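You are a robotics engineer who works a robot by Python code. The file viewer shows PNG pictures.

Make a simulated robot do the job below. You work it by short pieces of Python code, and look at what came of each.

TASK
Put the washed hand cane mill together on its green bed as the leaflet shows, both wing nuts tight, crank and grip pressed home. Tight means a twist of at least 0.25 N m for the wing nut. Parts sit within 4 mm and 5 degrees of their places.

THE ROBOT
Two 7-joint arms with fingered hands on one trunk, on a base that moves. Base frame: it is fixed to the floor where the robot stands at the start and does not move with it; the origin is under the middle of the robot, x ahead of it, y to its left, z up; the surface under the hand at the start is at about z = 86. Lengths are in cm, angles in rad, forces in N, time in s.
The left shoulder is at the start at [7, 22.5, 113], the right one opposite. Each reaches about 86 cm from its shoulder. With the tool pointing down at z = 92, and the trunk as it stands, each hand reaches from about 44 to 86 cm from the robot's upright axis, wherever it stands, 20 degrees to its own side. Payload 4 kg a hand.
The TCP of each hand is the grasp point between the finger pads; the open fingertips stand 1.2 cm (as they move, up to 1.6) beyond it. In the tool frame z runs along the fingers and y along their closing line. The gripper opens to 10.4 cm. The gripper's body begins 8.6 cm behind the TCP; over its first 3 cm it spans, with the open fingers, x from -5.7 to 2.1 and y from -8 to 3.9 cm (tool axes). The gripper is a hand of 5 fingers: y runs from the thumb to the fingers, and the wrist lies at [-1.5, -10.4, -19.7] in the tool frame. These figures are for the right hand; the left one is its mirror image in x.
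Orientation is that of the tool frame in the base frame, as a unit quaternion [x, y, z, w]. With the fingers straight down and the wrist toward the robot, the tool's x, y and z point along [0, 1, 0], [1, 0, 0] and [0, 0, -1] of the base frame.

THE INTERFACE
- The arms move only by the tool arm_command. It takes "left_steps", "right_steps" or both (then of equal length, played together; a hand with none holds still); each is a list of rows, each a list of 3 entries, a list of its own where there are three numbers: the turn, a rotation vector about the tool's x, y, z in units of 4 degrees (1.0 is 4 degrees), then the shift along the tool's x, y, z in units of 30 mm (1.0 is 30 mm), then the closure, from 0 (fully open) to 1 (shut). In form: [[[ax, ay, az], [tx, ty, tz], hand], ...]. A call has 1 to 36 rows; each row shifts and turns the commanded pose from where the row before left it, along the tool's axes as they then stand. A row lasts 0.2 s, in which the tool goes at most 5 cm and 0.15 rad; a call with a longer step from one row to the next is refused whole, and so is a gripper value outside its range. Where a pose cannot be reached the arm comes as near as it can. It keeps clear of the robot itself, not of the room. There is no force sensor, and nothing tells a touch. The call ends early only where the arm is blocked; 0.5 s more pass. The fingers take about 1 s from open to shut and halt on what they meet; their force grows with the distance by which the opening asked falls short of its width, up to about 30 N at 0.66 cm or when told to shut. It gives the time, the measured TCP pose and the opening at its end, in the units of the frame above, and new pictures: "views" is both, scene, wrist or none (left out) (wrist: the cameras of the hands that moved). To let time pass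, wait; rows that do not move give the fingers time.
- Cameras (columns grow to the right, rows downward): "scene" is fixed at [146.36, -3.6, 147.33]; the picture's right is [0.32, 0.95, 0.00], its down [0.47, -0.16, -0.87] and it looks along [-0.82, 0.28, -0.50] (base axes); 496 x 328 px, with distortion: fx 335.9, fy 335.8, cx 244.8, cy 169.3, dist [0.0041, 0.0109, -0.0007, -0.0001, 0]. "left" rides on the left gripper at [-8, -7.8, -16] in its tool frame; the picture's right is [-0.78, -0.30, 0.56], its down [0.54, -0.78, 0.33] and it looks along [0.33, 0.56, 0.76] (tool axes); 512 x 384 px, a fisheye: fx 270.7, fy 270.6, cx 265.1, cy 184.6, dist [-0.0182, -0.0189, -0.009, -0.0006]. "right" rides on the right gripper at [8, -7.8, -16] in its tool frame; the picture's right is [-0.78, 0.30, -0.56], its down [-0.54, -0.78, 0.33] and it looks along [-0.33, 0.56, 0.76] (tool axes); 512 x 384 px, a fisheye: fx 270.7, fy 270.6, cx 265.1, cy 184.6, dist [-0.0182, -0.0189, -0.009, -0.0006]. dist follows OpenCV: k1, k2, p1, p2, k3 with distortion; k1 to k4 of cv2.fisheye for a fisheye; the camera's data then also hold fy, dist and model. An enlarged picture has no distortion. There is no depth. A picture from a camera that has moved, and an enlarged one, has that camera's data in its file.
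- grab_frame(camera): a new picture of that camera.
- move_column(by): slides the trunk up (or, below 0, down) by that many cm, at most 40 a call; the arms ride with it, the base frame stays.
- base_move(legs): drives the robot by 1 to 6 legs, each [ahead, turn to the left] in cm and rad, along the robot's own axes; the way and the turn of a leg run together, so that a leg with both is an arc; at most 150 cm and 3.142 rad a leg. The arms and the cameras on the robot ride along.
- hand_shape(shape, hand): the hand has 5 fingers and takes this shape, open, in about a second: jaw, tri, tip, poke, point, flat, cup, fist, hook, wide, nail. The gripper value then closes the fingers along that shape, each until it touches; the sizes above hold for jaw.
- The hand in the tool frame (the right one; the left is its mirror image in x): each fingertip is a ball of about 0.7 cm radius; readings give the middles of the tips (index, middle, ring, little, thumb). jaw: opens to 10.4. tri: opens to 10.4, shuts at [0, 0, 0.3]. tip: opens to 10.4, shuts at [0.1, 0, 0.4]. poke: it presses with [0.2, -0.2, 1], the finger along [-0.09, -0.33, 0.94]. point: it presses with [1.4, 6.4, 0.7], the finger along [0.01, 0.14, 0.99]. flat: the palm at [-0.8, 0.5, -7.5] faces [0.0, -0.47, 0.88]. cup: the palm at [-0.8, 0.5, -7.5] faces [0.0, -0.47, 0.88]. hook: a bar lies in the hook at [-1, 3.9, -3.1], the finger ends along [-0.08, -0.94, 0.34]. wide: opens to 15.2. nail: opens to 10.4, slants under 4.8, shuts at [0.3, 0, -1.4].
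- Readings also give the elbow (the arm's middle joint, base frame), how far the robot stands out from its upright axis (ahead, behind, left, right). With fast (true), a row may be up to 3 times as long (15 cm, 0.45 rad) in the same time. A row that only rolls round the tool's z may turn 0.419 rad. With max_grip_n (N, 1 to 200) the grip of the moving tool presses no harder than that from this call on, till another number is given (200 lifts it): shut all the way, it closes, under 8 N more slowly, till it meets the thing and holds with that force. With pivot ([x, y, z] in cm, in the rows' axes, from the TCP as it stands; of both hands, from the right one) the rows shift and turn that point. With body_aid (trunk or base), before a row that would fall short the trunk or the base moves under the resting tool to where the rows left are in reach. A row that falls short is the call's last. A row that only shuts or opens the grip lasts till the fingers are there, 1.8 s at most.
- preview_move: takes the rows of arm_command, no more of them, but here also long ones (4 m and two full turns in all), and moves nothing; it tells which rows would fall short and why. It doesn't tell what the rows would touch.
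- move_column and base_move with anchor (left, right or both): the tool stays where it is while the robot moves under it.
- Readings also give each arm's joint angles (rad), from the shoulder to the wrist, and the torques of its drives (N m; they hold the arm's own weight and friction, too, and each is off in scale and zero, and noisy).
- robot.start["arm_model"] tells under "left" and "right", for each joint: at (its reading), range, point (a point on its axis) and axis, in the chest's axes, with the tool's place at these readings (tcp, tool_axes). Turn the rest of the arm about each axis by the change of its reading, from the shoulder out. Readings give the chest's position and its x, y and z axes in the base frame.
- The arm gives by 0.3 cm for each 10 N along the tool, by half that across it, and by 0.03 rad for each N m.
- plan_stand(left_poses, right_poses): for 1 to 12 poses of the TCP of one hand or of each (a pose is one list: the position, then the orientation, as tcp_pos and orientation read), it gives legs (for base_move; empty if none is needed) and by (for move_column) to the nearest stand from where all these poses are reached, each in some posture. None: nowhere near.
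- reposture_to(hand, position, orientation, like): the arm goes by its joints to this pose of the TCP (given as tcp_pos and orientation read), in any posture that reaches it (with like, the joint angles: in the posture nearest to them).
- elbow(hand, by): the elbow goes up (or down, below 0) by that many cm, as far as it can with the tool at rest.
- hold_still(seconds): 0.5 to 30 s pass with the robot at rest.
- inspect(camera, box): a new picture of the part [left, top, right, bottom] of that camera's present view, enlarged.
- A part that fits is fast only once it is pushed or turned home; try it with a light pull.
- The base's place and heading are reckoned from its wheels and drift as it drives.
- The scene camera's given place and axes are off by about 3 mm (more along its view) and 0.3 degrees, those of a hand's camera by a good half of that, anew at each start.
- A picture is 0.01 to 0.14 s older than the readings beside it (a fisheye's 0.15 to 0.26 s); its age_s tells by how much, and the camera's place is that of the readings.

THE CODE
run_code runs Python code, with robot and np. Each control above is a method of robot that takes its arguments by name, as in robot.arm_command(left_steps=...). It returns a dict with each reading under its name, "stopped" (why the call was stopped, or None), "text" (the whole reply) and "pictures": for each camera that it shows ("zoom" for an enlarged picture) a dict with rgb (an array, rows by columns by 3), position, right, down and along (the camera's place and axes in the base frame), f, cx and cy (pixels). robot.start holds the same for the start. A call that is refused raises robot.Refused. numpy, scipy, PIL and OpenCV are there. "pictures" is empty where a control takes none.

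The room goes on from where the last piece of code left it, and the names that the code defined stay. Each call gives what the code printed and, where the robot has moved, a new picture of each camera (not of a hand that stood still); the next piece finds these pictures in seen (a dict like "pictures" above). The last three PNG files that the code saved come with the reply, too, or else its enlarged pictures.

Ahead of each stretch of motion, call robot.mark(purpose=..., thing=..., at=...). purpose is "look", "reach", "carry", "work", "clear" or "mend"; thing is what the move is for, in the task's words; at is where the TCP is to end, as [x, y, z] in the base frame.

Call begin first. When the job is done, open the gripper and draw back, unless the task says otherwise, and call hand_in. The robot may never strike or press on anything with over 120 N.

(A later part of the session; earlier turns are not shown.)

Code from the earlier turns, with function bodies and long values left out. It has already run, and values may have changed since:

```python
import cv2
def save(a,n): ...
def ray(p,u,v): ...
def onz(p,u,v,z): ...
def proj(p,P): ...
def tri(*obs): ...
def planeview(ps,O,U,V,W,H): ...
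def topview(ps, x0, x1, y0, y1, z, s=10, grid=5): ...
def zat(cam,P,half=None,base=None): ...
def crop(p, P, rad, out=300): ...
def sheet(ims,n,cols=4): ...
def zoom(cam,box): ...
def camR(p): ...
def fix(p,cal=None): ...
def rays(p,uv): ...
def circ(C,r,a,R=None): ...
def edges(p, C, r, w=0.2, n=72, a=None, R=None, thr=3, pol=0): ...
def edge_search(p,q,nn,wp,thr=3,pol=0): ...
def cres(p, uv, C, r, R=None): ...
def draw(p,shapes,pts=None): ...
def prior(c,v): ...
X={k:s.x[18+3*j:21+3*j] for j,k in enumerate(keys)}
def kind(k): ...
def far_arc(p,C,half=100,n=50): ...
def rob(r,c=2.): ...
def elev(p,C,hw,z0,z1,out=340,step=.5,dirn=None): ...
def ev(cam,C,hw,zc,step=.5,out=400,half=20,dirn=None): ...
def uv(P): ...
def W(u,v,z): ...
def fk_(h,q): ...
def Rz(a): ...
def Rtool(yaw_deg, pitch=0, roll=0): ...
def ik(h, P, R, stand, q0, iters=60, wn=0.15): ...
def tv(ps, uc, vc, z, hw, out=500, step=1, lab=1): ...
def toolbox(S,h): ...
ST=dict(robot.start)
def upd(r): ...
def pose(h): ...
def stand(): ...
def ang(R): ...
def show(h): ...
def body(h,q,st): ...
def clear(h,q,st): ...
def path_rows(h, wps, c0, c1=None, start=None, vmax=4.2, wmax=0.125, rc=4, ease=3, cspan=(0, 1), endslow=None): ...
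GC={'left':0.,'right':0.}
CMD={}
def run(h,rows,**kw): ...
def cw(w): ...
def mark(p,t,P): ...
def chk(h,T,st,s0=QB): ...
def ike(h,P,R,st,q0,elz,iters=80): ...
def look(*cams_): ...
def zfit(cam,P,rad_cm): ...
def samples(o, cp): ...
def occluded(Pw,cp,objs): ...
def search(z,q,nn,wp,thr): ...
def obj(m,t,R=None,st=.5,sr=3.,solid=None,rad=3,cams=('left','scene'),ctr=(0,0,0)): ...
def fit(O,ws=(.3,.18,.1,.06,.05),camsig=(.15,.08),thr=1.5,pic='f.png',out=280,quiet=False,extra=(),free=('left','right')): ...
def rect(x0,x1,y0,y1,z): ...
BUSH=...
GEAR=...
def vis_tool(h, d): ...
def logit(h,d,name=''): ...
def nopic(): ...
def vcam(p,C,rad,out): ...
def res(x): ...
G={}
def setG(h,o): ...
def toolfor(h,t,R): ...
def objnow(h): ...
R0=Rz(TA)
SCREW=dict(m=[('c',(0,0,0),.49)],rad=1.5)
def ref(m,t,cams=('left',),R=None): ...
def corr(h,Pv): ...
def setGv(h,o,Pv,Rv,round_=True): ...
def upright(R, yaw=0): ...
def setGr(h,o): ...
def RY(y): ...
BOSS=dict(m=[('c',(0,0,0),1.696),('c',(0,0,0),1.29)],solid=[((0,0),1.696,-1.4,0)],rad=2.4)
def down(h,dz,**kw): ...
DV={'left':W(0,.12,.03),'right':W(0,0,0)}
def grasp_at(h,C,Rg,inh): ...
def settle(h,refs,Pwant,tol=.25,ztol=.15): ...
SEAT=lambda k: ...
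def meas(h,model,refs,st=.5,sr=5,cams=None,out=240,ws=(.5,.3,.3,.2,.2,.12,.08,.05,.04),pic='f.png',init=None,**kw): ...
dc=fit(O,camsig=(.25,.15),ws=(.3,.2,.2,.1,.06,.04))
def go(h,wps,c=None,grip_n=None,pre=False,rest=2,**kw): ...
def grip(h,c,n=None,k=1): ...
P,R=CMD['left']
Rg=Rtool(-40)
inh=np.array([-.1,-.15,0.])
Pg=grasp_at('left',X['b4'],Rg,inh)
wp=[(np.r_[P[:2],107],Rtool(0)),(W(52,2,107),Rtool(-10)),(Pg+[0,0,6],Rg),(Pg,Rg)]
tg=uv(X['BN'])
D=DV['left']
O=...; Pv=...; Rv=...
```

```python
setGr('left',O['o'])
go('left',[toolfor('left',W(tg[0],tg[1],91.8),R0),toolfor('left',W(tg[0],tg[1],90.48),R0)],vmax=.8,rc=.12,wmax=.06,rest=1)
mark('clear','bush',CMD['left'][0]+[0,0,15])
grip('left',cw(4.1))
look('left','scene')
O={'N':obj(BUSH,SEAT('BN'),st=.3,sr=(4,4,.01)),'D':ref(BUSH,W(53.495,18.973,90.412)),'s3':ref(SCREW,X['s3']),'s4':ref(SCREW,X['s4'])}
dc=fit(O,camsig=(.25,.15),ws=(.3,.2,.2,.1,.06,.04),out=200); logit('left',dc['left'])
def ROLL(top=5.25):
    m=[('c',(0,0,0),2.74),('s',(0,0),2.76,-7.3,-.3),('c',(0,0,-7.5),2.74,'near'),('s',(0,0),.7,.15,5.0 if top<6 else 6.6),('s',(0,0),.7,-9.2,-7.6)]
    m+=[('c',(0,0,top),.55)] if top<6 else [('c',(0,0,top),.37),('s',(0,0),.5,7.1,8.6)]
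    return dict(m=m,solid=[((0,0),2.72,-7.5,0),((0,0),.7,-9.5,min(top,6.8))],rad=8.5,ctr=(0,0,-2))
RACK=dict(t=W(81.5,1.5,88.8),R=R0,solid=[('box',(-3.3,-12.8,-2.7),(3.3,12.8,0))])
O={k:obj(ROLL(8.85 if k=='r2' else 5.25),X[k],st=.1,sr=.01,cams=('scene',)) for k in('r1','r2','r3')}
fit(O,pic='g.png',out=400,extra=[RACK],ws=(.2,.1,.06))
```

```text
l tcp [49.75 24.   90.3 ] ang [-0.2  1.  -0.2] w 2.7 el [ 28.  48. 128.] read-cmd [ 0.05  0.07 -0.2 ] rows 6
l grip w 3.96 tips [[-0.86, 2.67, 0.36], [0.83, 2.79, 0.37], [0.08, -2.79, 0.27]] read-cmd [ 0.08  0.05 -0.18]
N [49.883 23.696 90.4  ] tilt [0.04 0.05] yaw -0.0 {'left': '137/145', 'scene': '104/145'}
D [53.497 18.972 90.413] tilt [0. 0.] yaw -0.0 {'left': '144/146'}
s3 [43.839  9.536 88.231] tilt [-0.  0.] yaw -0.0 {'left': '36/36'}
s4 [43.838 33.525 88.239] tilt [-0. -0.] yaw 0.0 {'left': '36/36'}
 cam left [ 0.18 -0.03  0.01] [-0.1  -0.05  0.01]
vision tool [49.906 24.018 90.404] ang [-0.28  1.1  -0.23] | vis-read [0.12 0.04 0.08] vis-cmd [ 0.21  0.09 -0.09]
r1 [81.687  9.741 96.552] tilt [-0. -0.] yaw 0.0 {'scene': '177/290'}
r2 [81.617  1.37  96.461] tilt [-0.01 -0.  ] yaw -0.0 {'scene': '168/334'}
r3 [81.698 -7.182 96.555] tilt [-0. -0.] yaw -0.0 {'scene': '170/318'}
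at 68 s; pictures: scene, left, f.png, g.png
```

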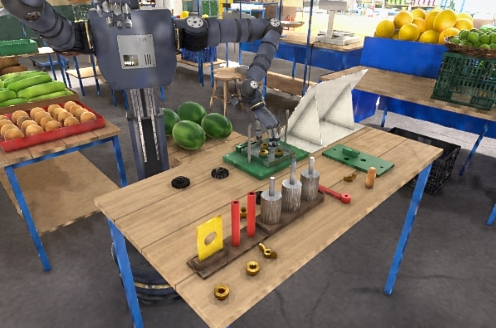

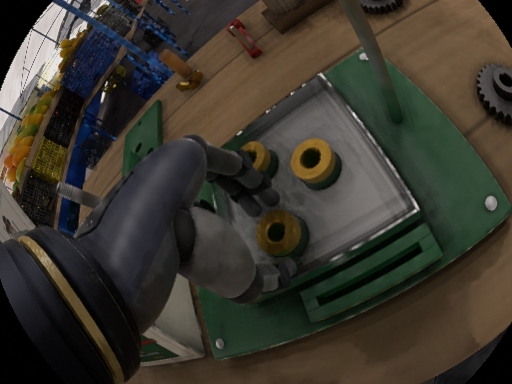

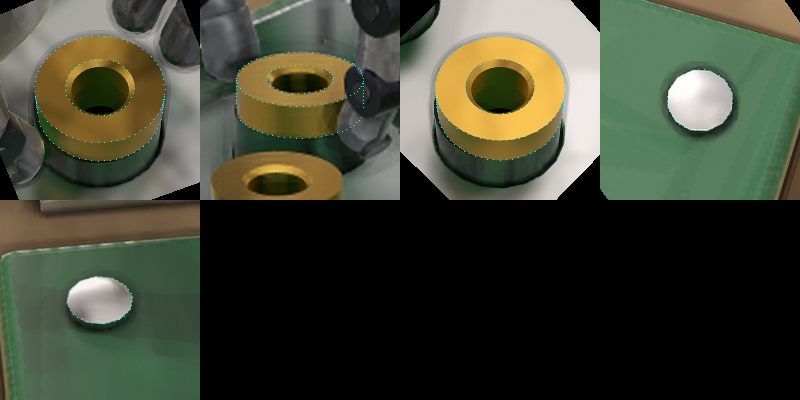

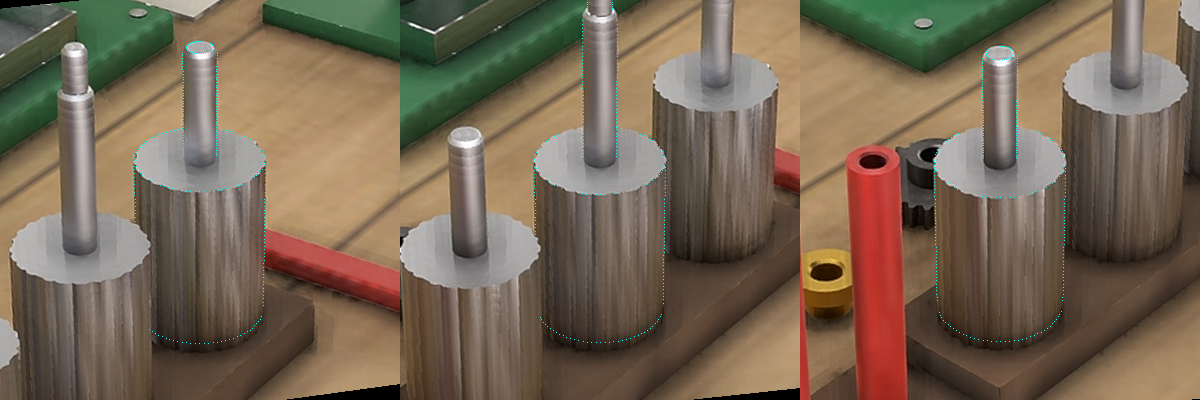

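```python
BP={'F':W(57.222,23.724,90.405),'D':W(53.495,18.973,90.41),'N':W(49.883,23.696,90.405)}
RL=7.8
def ROLL(top=5.25,low=True):
    m=[('c',(0,0,0),2.74),('s',(0,0),2.77,-RL+.2,-.3),('c',(0,0,-RL),2.74,'near'),('s',(0,0),.7,.15,5.0 if top<6 else 6.6)]
    if low: m+=[('s',(0,0),.7,-RL-1.7,-RL-.1)]
    m+=[('c',(0,0,top),.55)] if top<6 else [('c',(0,0,top),.37),('s',(0,0),.5,7.1,8.6)]
    return dict(m=m,solid=[((0,0),2.72,-RL,0),((0,0),.7,-RL-2,min(top,6.8))],rad=8.5,ctr=(0,0,-2.3))
P,R=CMD['left']; Rg=Rtool(-5)
X['r1']=W(81.5,10.05,96.32); X['r2']=W(81.52,1.53,96.32); X['r3']=W(81.51,-6.97,96.32)
Pg=grasp_at('left',X['r1'],Rg,[-.05,-.1,2.1]); mark('reach','roller',Pg)
go('left',[(np.r_[P[:2],106],Rtool(0)),(W(66,19,107),Rtool(-2)),(np.r_[Pg[:2],106],Rg),(Pg,Rg)],c=cw(3.6),cspan=(.2,.7),endslow=.6)
look('left','scene')
O={'r':obj(ROLL(low=False),X['r1'],st=.15,sr=.01),'b2':ref(BUSH,X['b2']),'g3':ref(GEAR,X['g3'])}
dc=fit(O,camsig=(.25,.15),ws=(.3,.2,.1,.06,.04),out=350); Pv,Rv=logit('left',dc['left']); print(Rv.T@(O['r']['t']-Pv))
```

```text
l tcp [81.72 10.02 98.3 ] ang [-4.8  0.2 -0. ] w 3.46 el [ 46.  30. 123.] read-cmd [ 0.11  0.03 -0.15] rows 20
r [81.463 10.019 96.396] tilt [-0. -0.] yaw 0.0 {'left': '185/318', 'scene': '168/318'}
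b2 [73.475 -9.751 88.217] tilt [0. 0.] yaw -0.0 {'left': '74/145'}
g3 [70.952  0.227 88.515] tilt [-0. -0.] yaw -0.0 {'left': '64/91'}
 cam left [0.01 0.09 0.01] [ 0.11  0.17 -0.07]
vision tool [81.505  9.995 98.216] ang [-4.87  0.1  -0.1 ] | vis-read [-0.21 -0.02 -0.08] vis-cmd [-0.1   0.   -0.23]
[ 0.023 -0.047  1.82 ]
at 73 s; pictures: scene, left, f.png
```

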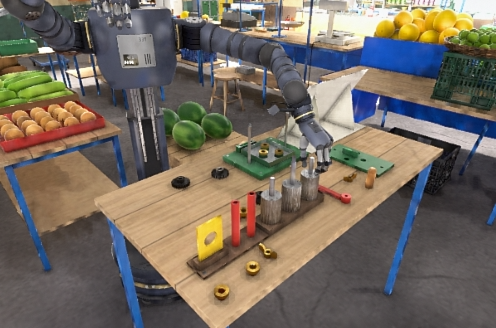

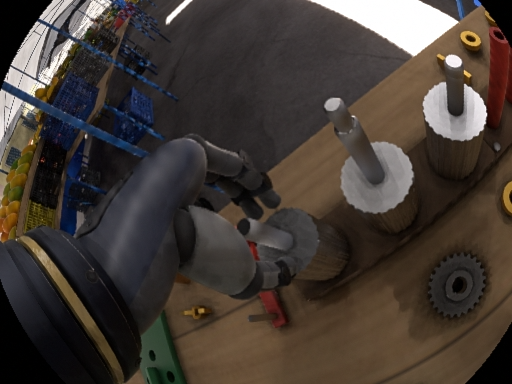

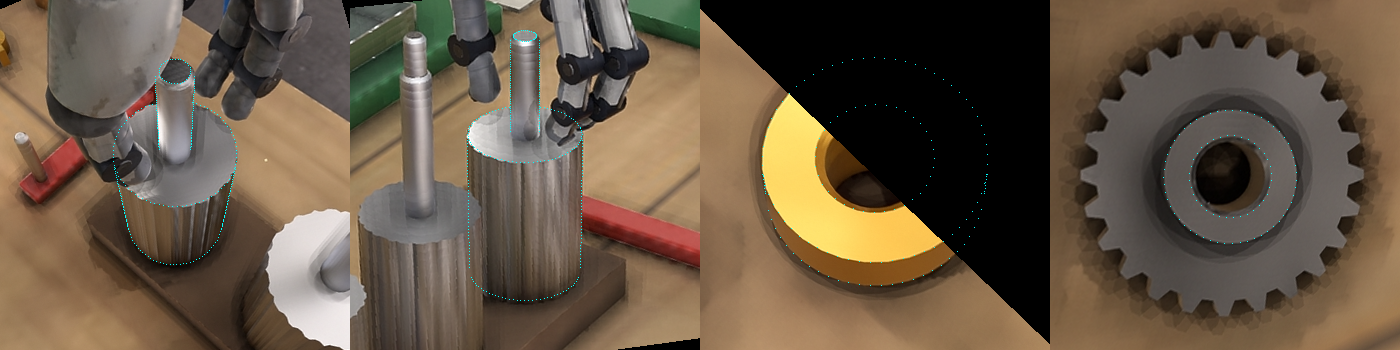

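```python
setGr('left',O['r'])
grip('left',1.,25)
mark('carry','roller',W(49.9,23.7,100))
down('left',-5,vmax=2)
O,Pv,Rv=meas('left',ROLL(),{'g3':ref(GEAR,X['g3']),'r2':obj(ROLL(8.85,False),X['r2'],st=.05,sr=.01)},out=350); print(ST['left_fingertips'])
t=O['o']['t']; save(ev('scene',t,3,t[2]-RL-1),'g.png')
```

```text
l grip w 0.39 tips [[-0.95, 0.65, 0.47], [1.01, 0.74, 0.31], [0.02, -1.18, 0.23]] read-cmd [ 0.07  0.02 -0.17]
l tcp [ 81.65  10.04 103.45] ang [-4.8  0.2 -0.1] w 0.03 el [ 46.  30. 124.] read-cmd [0.05 0.05 0.  ] rows 8
held [ 81.486   9.919 101.49 ] tilt [0.3  0.31] yaw -0.0 {'o': ['35/316', '52/322'], 'g3': ['72/91'], 'r2': ['187/352', '169/354']}
vision tool [ 81.772  10.134 103.362] ang [-5.18  0.2  -0.19] | vis-read [ 0.12  0.09 -0.09] vis-cmd [ 0.17  0.14 -0.09]
 in hand [-0.23 -0.27  1.87]
[[-0.71, -0.14, 0.15], [1.0, -0.71, -0.41], [2.52, -0.48, -6.67], [3.73, -0.59, -7.08], [0.01, 0.69, -0.37]]
at 77 s; pictures: scene, left, f.png, g.png
```

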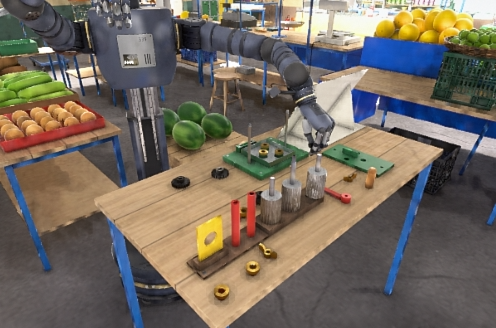

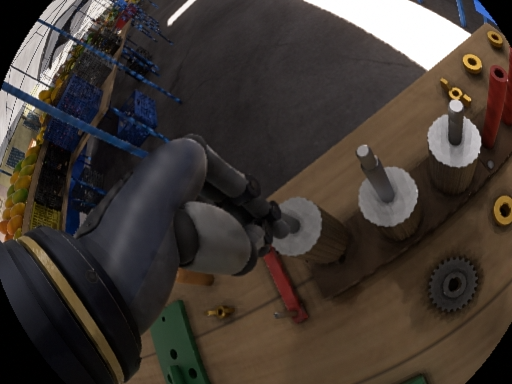

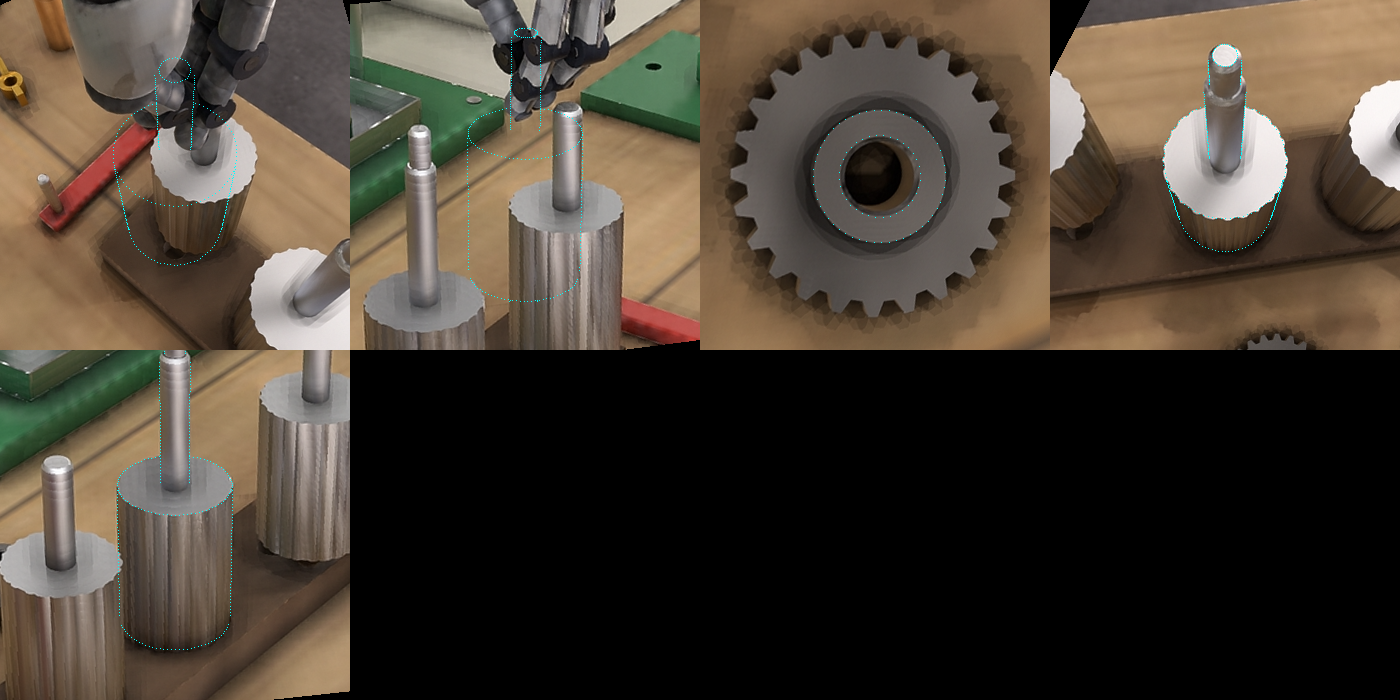

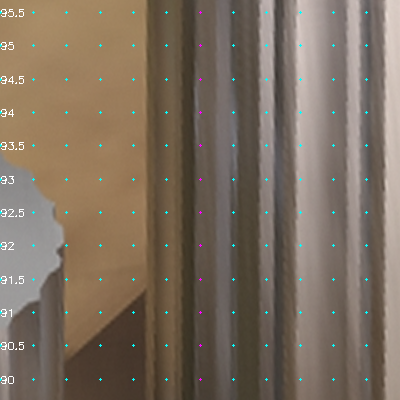

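```python
look('left','scene','right')
o=O['o']; C=o['t']+o['R']@o['ctr']; vl=vcam(fix(o['z']['left']),C,8.5,350); vs=vcam(fix(o['z']['scene']),C,8.5,350)
T_,e=tri((vl,204,159),(vs,567-350,206)); print(uv(T_),e)
O={'o':obj(ROLL(),T_,st=.5,sr=(3,3,.01)),'g3':ref(GEAR,X['g3'])}
dc=fit(O,camsig=(.25,.15),ws=(.4,.3,.2,.1,.06,.04),out=400,extra=[RACK])
t=O['o']['t']; sheet([ev('scene',t,4,89.5,half=22),crop(fix(zfit('scene',t,11)),t-[0,0,1],11,400),crop(fix(zfit('left',t-[0,0,9],5)),t-[0,0,9],5,400)],'g.png',3)
print(ST['clock'])
```

```text
[83.782  9.912 98.05 ] [0.17, 0.17]
o [83.894  9.825 98.317] tilt [-0.03  0.25] yaw 0.0 {'left': '127/318', 'scene': '212/320'}
g3 [70.952  0.227 88.516] tilt [0. 0.] yaw 0.0 {'left': '79/91'}
 cam left [0.64 0.59 0.62] [-0.27  0.05  0.15]
76.6
at 77 s; pictures: f.png, g.png
```

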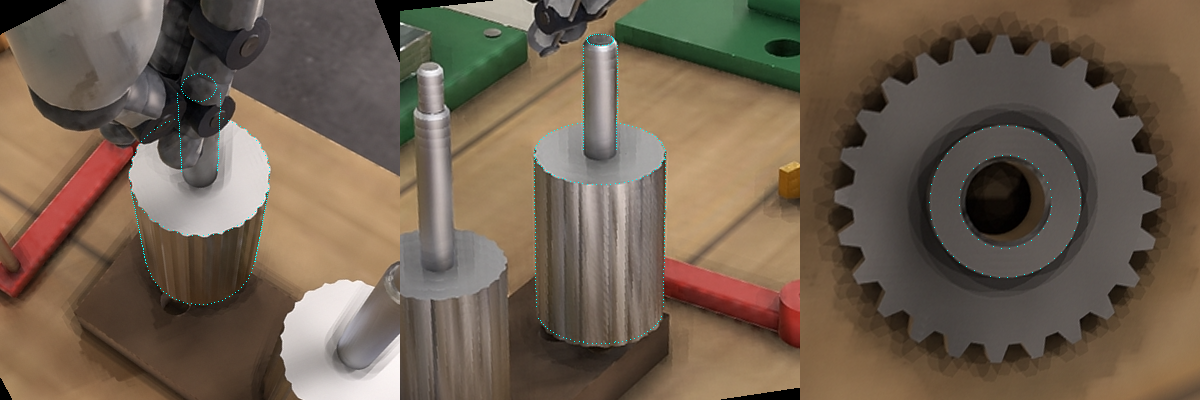

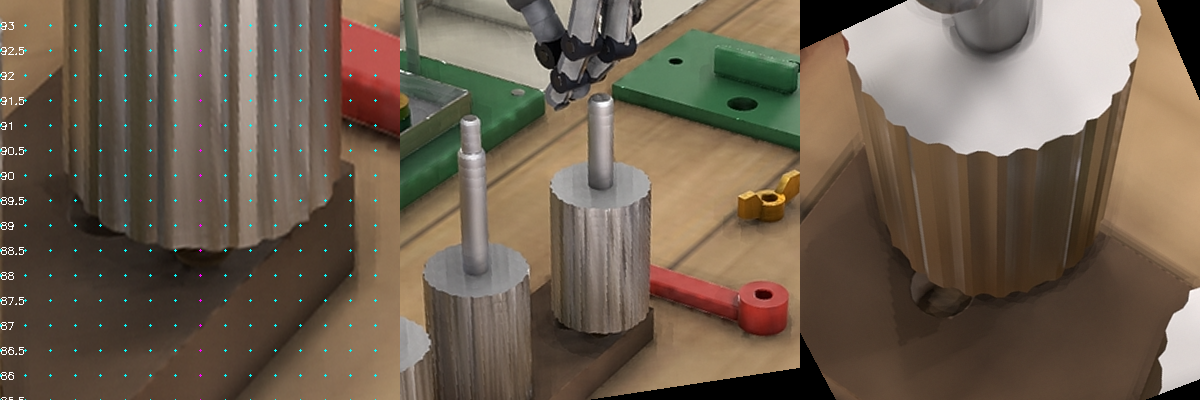

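```python
O={'o':obj(ROLL(),O['o']['t'],st=.3,sr=.01),'g3':ref(GEAR,X['g3']),'r2':obj(ROLL(8.85,False),X['r2'],st=.04,sr=.01),'r3':obj(ROLL(5.25,False),X['r3'],st=.04,sr=.01)}
dc=fit(O,camsig=(.2,.12),ws=(.3,.2,.1,.06,.04),pic=None,extra=[RACK]); Pv,Rv=logit('left',dc['left'])
Tr=O['o']['t']; P,R=CMD['left']
Pg=grasp_at('left',Tr,Rg,[-.1,-.15,-.9]); mark('mend','roller',Pg)
go('left',[(P+W(-.3,0,3.4),R)],rest=0,vmax=2)
go('left',[(np.r_[Pg[:2],106.8],R)],c=cw(8.4),rest=3,vmax=1,cspan=(0,.5))
go('left',[(Pg,R)],vmax=2.5)
look('left','scene')
O={'r':obj(ROLL(),Tr,st=.15,sr=(.5,.5,.01)),'g3':ref(GEAR,X['g3']),'r2':obj(ROLL(8.85,False),X['r2'],st=.04,sr=.01,cams=('left',))}
dc=fit(O,camsig=(.25,.15),ws=(.3,.2,.1,.06,.04),out=350,extra=[RACK]); Pv,Rv=logit('left',dc['left']); print(Rv.T@(O['r']['t']-Pv),ST['left_fingertips'])
```

```text
o [83.796  9.963 98.229] tilt [0.01 0.01] yaw -0.0 {'left': '114/318', 'scene': '199/320'}
g3 [70.953  0.226 88.515] tilt [-0. -0.] yaw 0.0 {'left': '66/91'}
r2 [81.479  1.509 96.382] tilt [-0.   -0.01] yaw 0.0 {'left': '178/313', 'scene': '150/295'}
r3 [81.465 -6.977 96.377] tilt [-0.01 -0.  ] yaw -0.0 {'left': '158/278', 'scene': '151/279'}
 cam left [0.21 0.12 0.17] [-0.06  0.11  0.18]
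vision tool [ 81.748  10.144 103.308] ang [-5.11  0.25 -0.2 ] | vis-read [ 0.1   0.1  -0.14] vis-cmd [ 0.14  0.15 -0.14]
l tcp [ 81.4   10.   106.69] ang [-4.8  0.2 -0.1] w 0.03 el [ 46.  31. 126.] read-cmd [ 0.1   0.01 -0.16] rows 5
l tcp [ 84.09   9.98 106.82] ang [-4.8  0.2 -0. ] w 8.37 el [ 47.  28. 126.] read-cmd [0.13 0.03 0.02] rows 8
l tcp [83.97  9.85 97.35] ang [-4.8  0.2 -0.1] w 8.37 el [ 47.  27. 122.] read-cmd [ 0.02 -0.1  -0.01] rows 9
r [83.805  9.993 98.199] tilt [0.1  0.07] yaw -0.0 {'left': '136/318', 'scene': '177/318'}
g3 [70.951  0.227 88.516] tilt [0. 0.] yaw -0.0 {'left': '55/91'}
r2 [81.556  1.483 96.354] tilt [-0.  0.] yaw 0.0 {'left': '145/312'}
 cam left [0.15 0.16 0.32] [-0.05  0.05  0.04]
vision tool [84.006  9.879 97.323] ang [-5.2   0.14 -0.12] | vis-read [ 0.04  0.03 -0.03] vis-cmd [ 0.05 -0.07 -0.04]
[ 0.094 -0.208 -0.877] [[-0.92, 4.84, 0.39], [0.76, 4.93, 0.42], [2.58, -0.68, -5.56], [3.64, -0.88, -6.16], [0.0, -4.98, 0.3]]
at 82 s; pictures: scene, left, f.png
```

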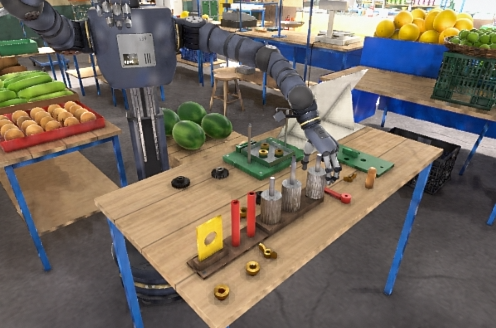

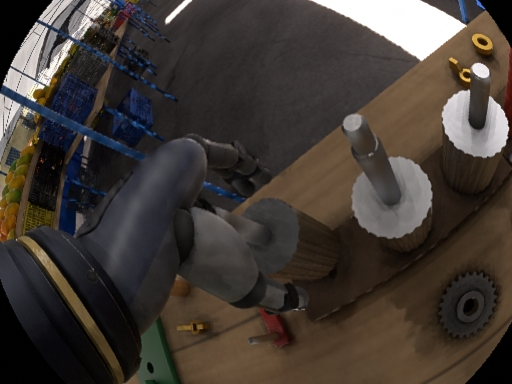

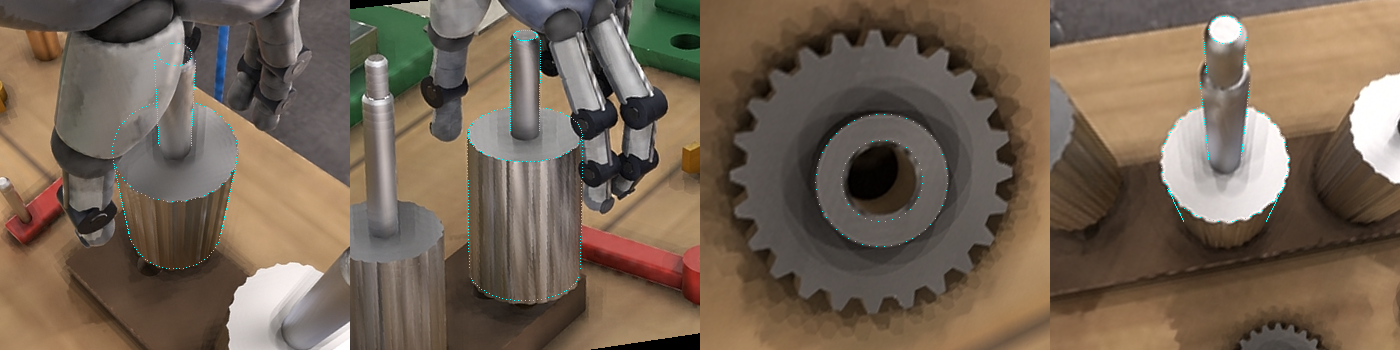

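```python
setGr('left',O['r']); tq0=np.array(ST['left_joint torques'])
run('left',[[[0,0,0],[0,0,0],cw(6.4)],[[0,0,0],[0,0,0],cw(5.6)],[[0,0,0],[0,0,0],1.]],max_grip_n=22); print(ST['left_grip_width'],ST['left_fingertips'])
mark('carry','roller',W(49.9,23.7,97.3))
down('left',-4,vmax=2)
O,Pv,Rv=meas('left',ROLL(),{'g3':ref(GEAR,X['g3']),'r2':obj(ROLL(8.85,False),X['r2'],st=.05,sr=.01,cams=('left',))},out=350); print(ST['left_fingertips'],np.array(ST['left_joint torques'])-tq0)
t=O['o']['t']; save(ev('scene',t,3,t[2]-RL-1),'g.png')
```

```text
4.5 [[-0.91, 3.13, 0.37], [0.88, 3.25, 0.43], [2.49, -0.71, -6.05], [3.61, -0.69, -6.69], [0.07, -3.1, 0.25]]
l tcp [ 84.04   9.9  101.33] ang [-4.8  0.2 -0. ] w 4.49 el [ 47.  28. 123.] read-cmd [ 0.08 -0.05 -0.03] rows 7
held [ 84.36   10.129 102.169] tilt [2.44 1.34] yaw -0.0 {'o': ['136/316', '175/322'], 'g3': ['56/91'], 'r2': ['193/349']}
vision tool [ 84.186  10.006 101.382] ang [-5.13  0.24  0.08] | vis-read [0.15 0.11 0.05] vis-cmd [0.23 0.06 0.02]
 in hand [ 0.14  0.16 -0.79]
[[-0.91, 3.13, 0.37], [0.86, 3.2, 0.37], [2.49, -0.45, -6.54], [3.67, -0.59, -7.03], [-0.05, -3.03, 0.3]] [ 4.83 -0.12  2.21 -0.03 -0.3   0.54  0.06]
at 86 s; pictures: scene, left, f.png, g.png
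```

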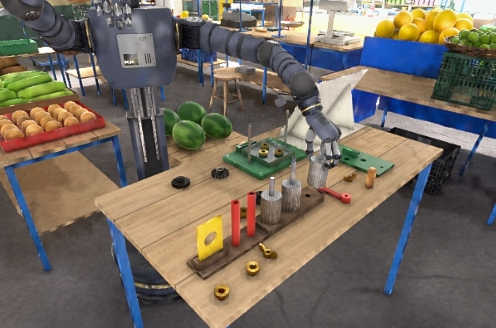

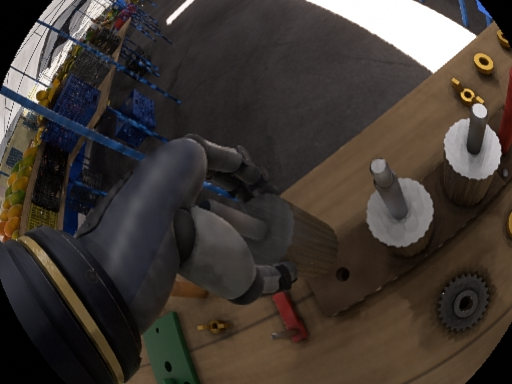

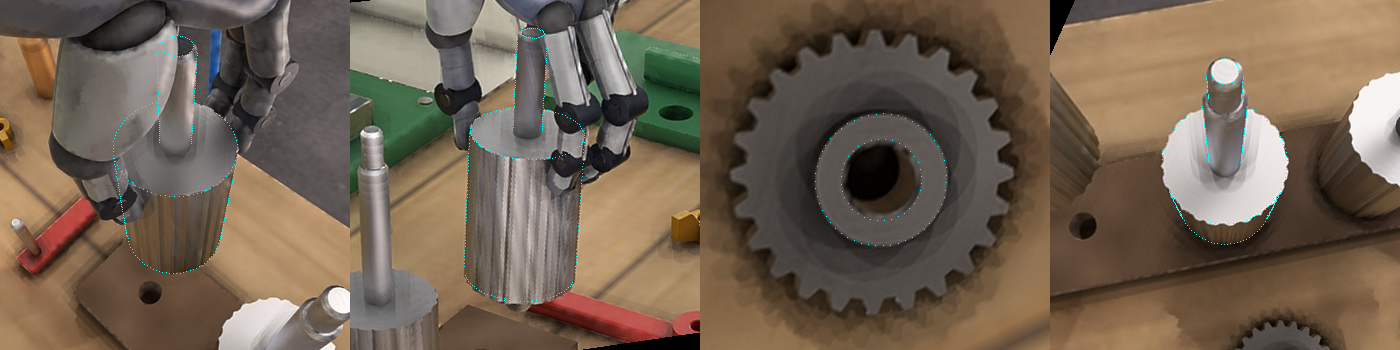

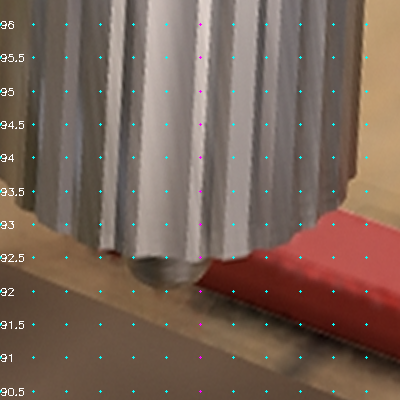

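```python
def ROLL(top=5.25,low=True):
    m=[('c',(0,0,0),2.74),('s',(0,0),2.77,-RL+.2,-.3),('c',(0,0,-RL),2.74,'near'),('s',(0,0),.7,.15,5.0 if top<6 else 6.6)]
    if low: m+=[('s',(0,0),.7,-RL-1.65,-RL-.1),('c',(0,0,-RL-1.85),.56,'near')]
    m+=[('c',(0,0,top),.55)] if top<6 else [('c',(0,0,top),.37),('s',(0,0),.5,7.1,8.6)]
    return dict(m=m,solid=[((0,0),2.72,-RL,0),((0,0),.7,-RL-1.7,min(top,6.8))],rad=8.5,ctr=(0,0,-2.3))
setGv('left',O['o'],Pv,Rv); tg=uv(BP['N']); D=DV['left']; Ry=RY(3)
go('left',[toolfor('left',W(72,20,104),Ry),toolfor('left',W(60,tg[1],104),Ry),toolfor('left',W(tg[0],tg[1],103.5)-D,Ry),toolfor('left',W(tg[0],tg[1],100.7)-D,Ry)],endslow=.5,vmax=3.6)
O,Pv,Rv=meas('left',ROLL(),{'D':ref(BUSH,BP['D']),'s2':ref(SCREW,X['s2']),'s3':ref(SCREW,X['s3'])},out=350); print(tg)
o=O['o']; print('tip',uv(o['t']+o['R']@[0,0,-9.65]))
save(np.hstack([ev('scene',BP['N'],3,91.5),crop(fix(zfit('left',BP['N'],4)),BP['N'],4,400)]),'g.png')
```

```text
l tcp [49.69 23.43 99.95] ang [-2.5  2.5  1.4] w 4.47 el [ 24.  50. 131.] read-cmd [-0.06 -0.05  0.02] rows 18
held [ 49.981  23.77  100.764] tilt [-0.51  0.89] yaw 3.0 {'o': ['123/317', '126/347'], 'D': ['142/145'], 's2': ['10/36'], 's3': ['36/36']}
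vision tool [49.586 23.551 99.93 ] ang [-2.63  2.6   1.45] | vis-read [-0.1   0.12 -0.02] vis-cmd [-0.16  0.07 -0.  ]
 in hand [ 0.26  0.42 -0.81]
[49.883 23.696 90.405]
tip [50.067 23.62  91.115]
at 90 s; pictures: scene, left, f.png, g.png
```

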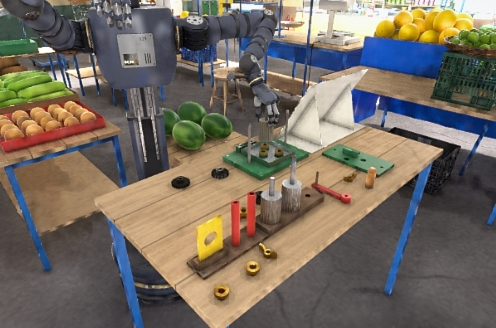

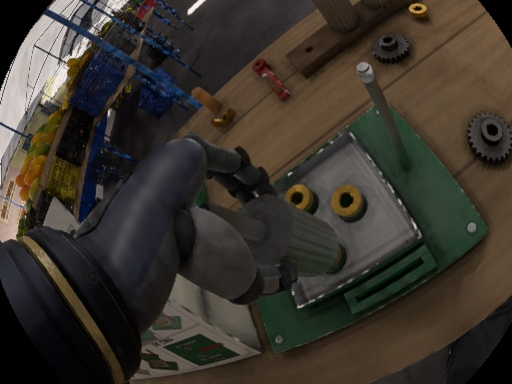

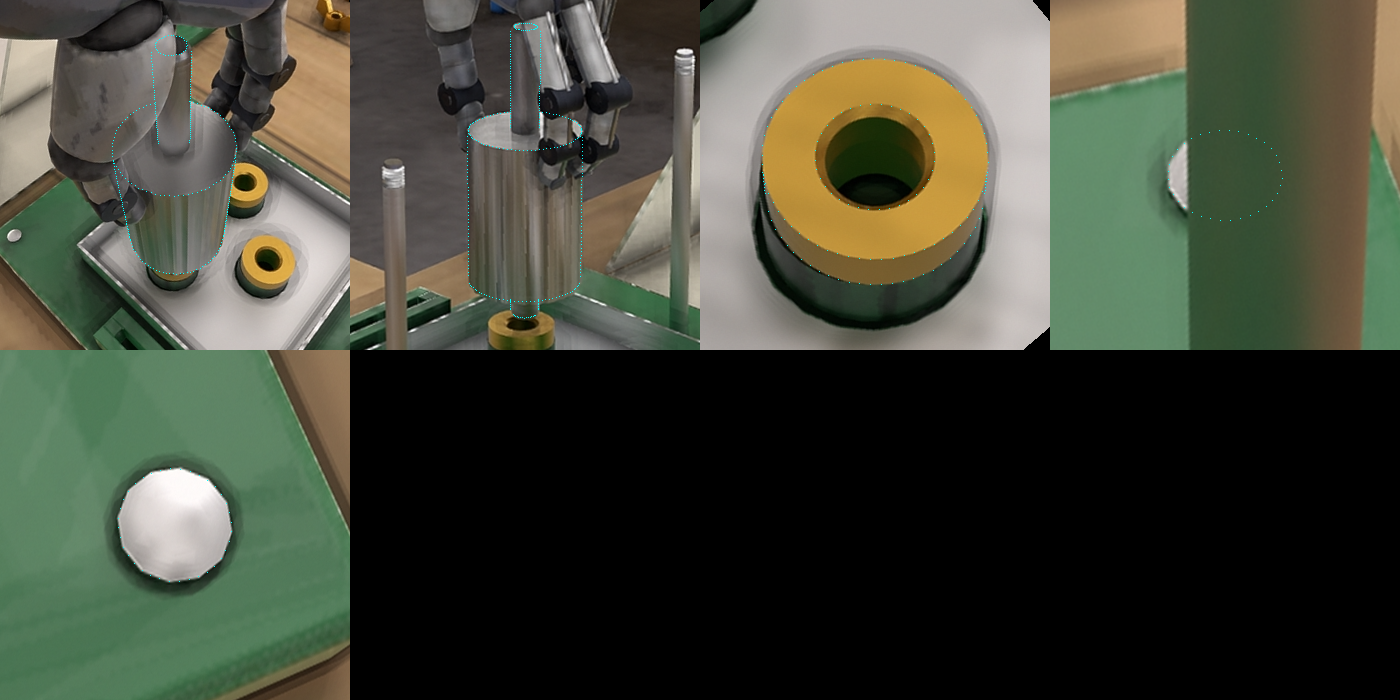

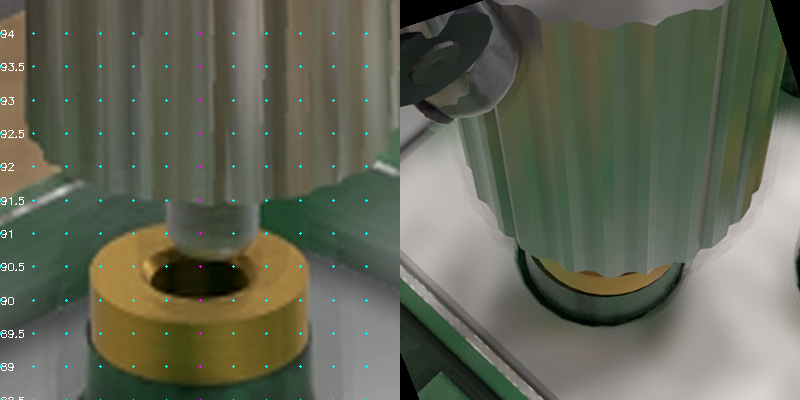

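```python
setGr('left',O['o']); e=W(-.05,-.04,0)
go('left',[toolfor('left',W(tg[0],tg[1],100.3)+e,R0),toolfor('left',W(tg[0],tg[1],98.3)+e,R0)],vmax=.8,rc=.15,wmax=.06)
O,Pv,Rv=meas('left',ROLL(low=False),{'D':ref(BUSH,BP['D']),'s3':ref(SCREW,X['s3'])},out=300)
```

```text
l tcp [49.57 23.35 97.62] ang [-2.3  2.1  2.2] w 4.48 el [ 25.  49. 130.] read-cmd [-0.02 -0.03  0.15] rows 8
held [49.825 23.646 98.444] tilt [0.07 0.08] yaw -0.0 {'o': ['126/316', '116/318'], 'D': ['143/145'], 's3': ['36/36']}
vision tool [49.634 23.465 97.645] ang [-2.39  2.21  2.45] | vis-read [0.06 0.11 0.02] vis-cmd [0.04 0.08 0.18]
 in hand [ 0.22  0.21 -0.78]
at 92 s; pictures: scene, left, f.png
```

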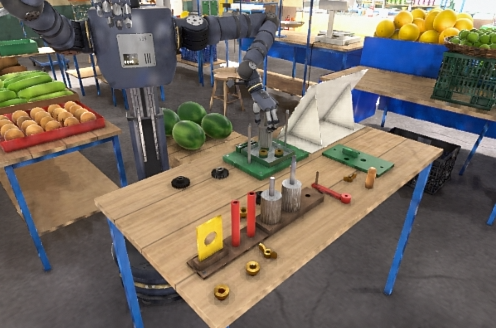

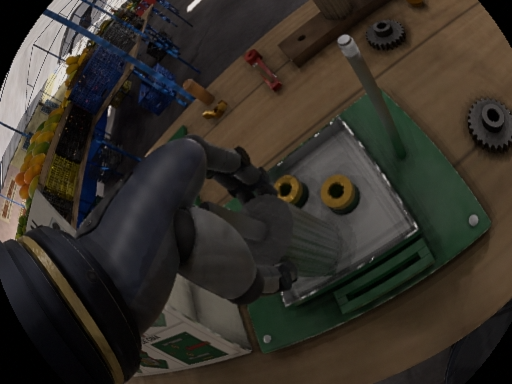

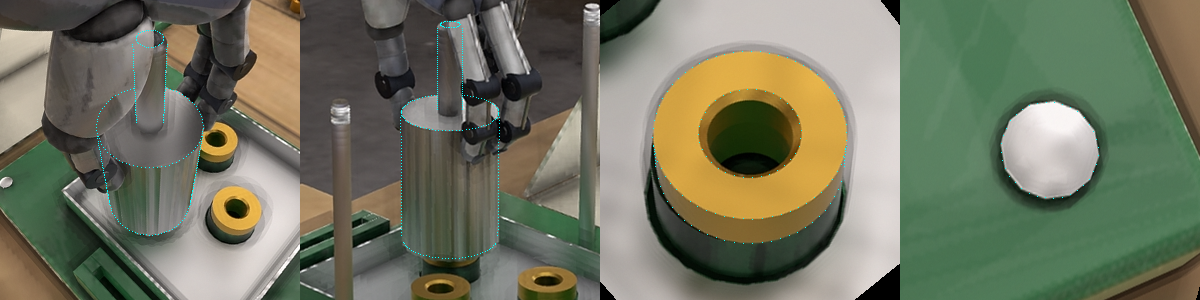

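```python
C=Pv+Rv@[0,-1,-6]; ims=[]
for c in('left','scene'):
    p=fix(zfit(c,C,8)); im=crop(p,C,8,500).copy(); vc=vcam(p,C,8,500)
    for rho,col in((0,(255,255,0)),(15,(0,255,255)),(25,(255,0,255))):
        d=np.array([-np.sin(np.radians(rho)),0,-np.cos(np.radians(rho))])
        for s_ in np.arange(1,10.1,1):
            u_,v_=proj(vc,Pv+Rv@(np.array([.1,.1,0])+s_*d))[0]; cv2.circle(im,(int(u_),int(v_)),3 if s_%5 else 5,col,-1)
    ims.append(im)
sheet(ims,'f.png',2)
```

```text
at 92 s; pictures: f.png
```

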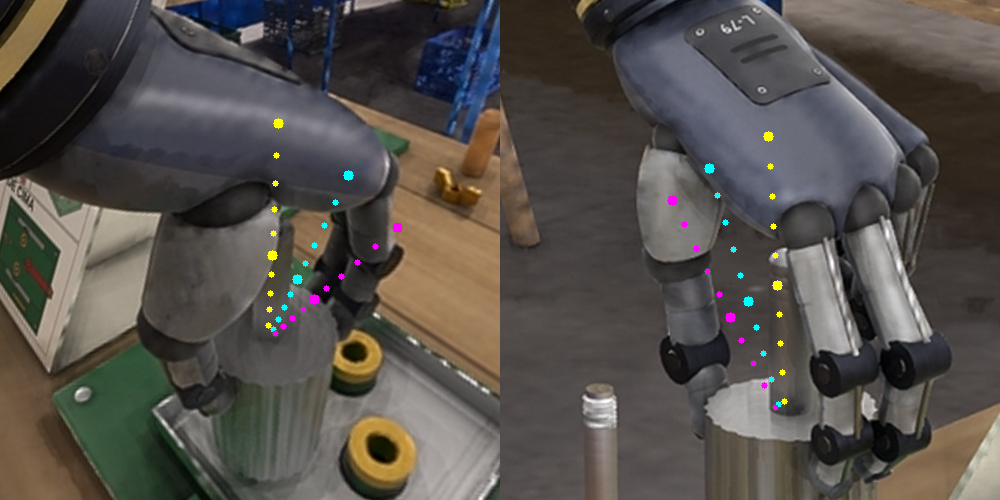

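```python
mark('clear','roller',CMD['left'][0]+[0,0,9])
grip('left',cw(6.6))
P,R=CMD['left']; Rg=Rtool(3,0,-23); X['r2']=W(81.5,1.51,96.36)
Pg=X['r2']+W(.1,.12,-.8)-DV['left']; mark('reach','drive roller',Pg)
wp=[(np.r_[P[:2],106.5],Rtool(0)),(W(66,17,108.5),Rtool(2,0,-12)),(np.r_[Pg[:2],108],Rg),(Pg,Rg)]
go('left',wp,pre=True)
go('left',wp,c=cw(7.8),cspan=(.2,.7),endslow=.5)
look('left','scene')
O={'r':obj(ROLL(8.85,False),X['r2'],st=.05,sr=.01),'g3':ref(GEAR,X['g3']),'N':obj(ROLL(5.25,False),np.r_[BP['N'][:2],98.2],st=(.03,.03,.3),sr=(1,1,.01),cams=('scene',))}
dc=fit(O,camsig=(.25,.15),ws=(.3,.2,.1,.06,.04),out=350,extra=[RACK]); Pv,Rv=logit('left',dc['left']); print(uv(O['r']['t']-Pv),ST['left_joint angles'])
C=X['r2']+[0,0,5]; sheet([crop(fix(zfit(c,C,8)),C,8,400) for c in('left','scene')],'g.png',2)
```

```text
l grip w 6.68 tips [[-0.92, 3.91, 0.34], [0.87, 4.05, 0.31], [0.02, -4.15, 0.37]] read-cmd [-0.15 -0.18 -0.06]
20 every row is in reach
l tcp [81.64  1.41 95.48] ang [  3.    1.1 -22.6] w 7.82 el [ 46.  28. 119.] read-cmd [ 0.04 -0.12 -0.11] rows 21
r [81.529  1.521 96.382] tilt [ 0. -0.] yaw 0.0 {'left': '165/313', 'scene': '147/315'}
g3 [70.951  0.227 88.516] tilt [-0.  0.] yaw -0.0 {'left': '76/91'}
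N [49.882 23.647 98.472] tilt [ 0.06 -0.09] yaw 0.0 {'scene': '142/318'}
 cam left [0.13 0.19 0.25] [-0.04  0.1  -0.09]
vision tool [81.54   1.412 95.511] ang [  2.68   1.05 -22.63] | vis-read [-0.1   0.    0.03] vis-cmd [-0.06 -0.12 -0.08]
[-0.011  0.109  0.871] [1.178, 0.771, -1.346, 1.035, 1.082, -0.672, 1.023]
at 98 s; pictures: scene, left, f.png, g.png
```

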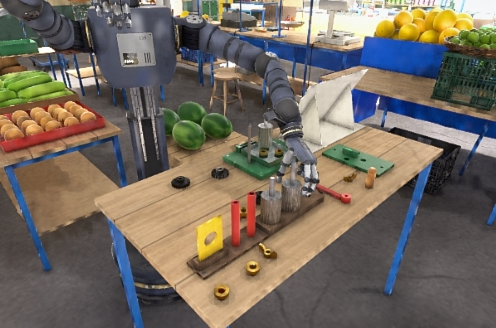

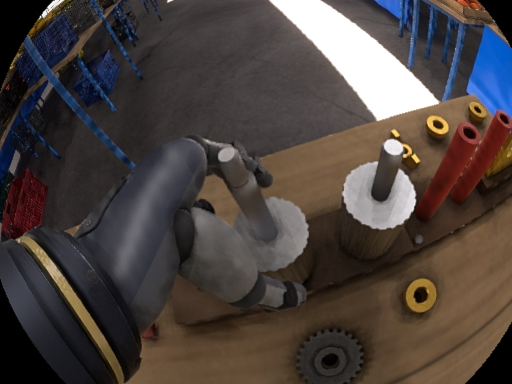

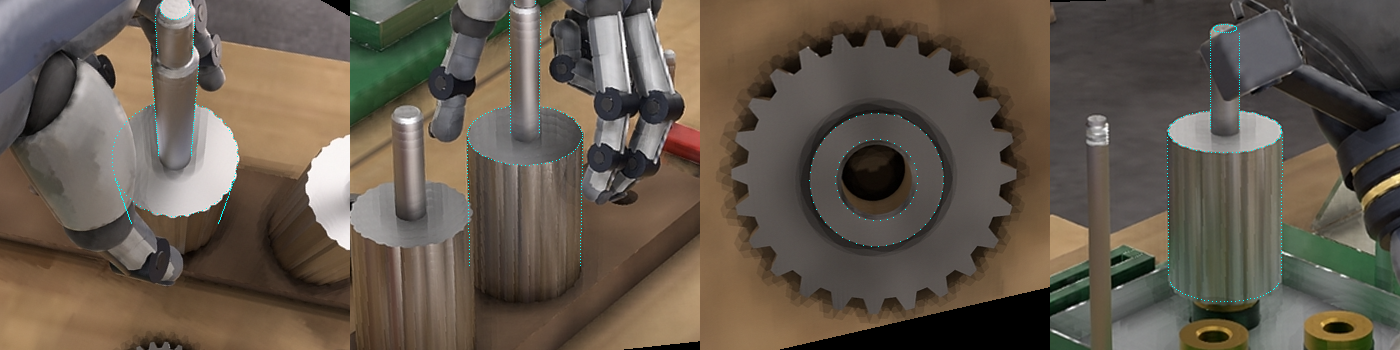

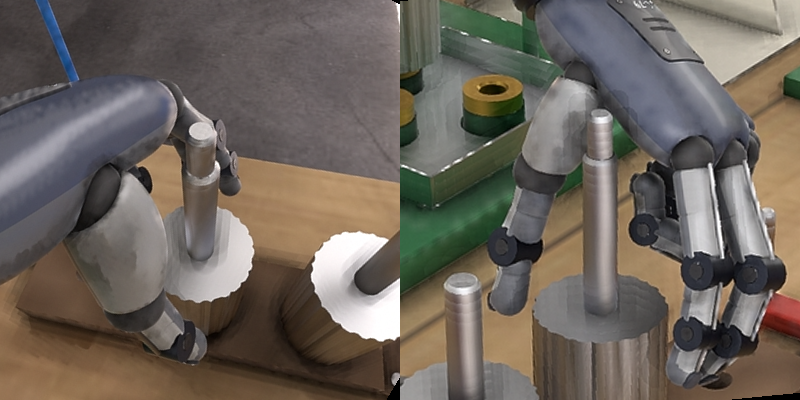

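```python
P,R=CMD['left']; go('left',[(P+W(.03,.22,0),R)],c=cw(6.4),rest=0)
setGr('left',O['r'])
grip('left',1.,22)
mark('carry','drive roller',W(53.5,19,97.5))
down('left',-4.5,vmax=2)
O,Pv,Rv=meas('left',ROLL(8.85),{'g3':ref(GEAR,X['g3']),'b2':ref(BUSH,X['b2'])},out=350); print(ST['left_fingertips'])
t=O['o']['t']; save(np.hstack([ev('scene',BP['N'],3,90.5),ev('scene',BP['N'],3,98),ev('scene',BP['N'],3,102.5),ev('scene',t,3,t[2]-RL-1)]),'g.png')
```

```text
l tcp [81.64  1.69 95.43] ang [  3.1   1.1 -22.6] w 6.68 el [ 46.  28. 119.] read-cmd [ 0.01 -0.06 -0.16] rows 1
l grip w 4.39 tips [[-0.77, 2.9, 0.4], [0.93, 2.89, 0.35], [0.01, -3.56, 0.3]] read-cmd [-0.01 -0.07 -0.18]
l tcp [81.63  1.76 99.95] ang [  3.1   1.1 -22.5] w 4.39 el [ 46.  29. 121.] read-cmd [ 0.    0.01 -0.14] rows 7
held [ 81.496   1.712 100.841] tilt [-0.15  0.43] yaw 0.0 {'o': ['160/352', '123/372'], 'g3': ['77/91'], 'b2': ['142/145']}
vision tool [81.515  1.794 99.925] ang [  3.08   1.02 -22.48] | vis-read [-0.12  0.03 -0.02] vis-cmd [-0.12  0.04 -0.16]
 in hand [-0.43 -0.03 -0.81]
[[-0.76, 2.74, 0.44], [0.93, 2.89, 0.35], [2.48, -0.47, -6.51], [3.73, -0.55, -7.14], [0.08, -3.49, 0.31]]
at 103 s; pictures: scene, left, f.png, g.png
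```

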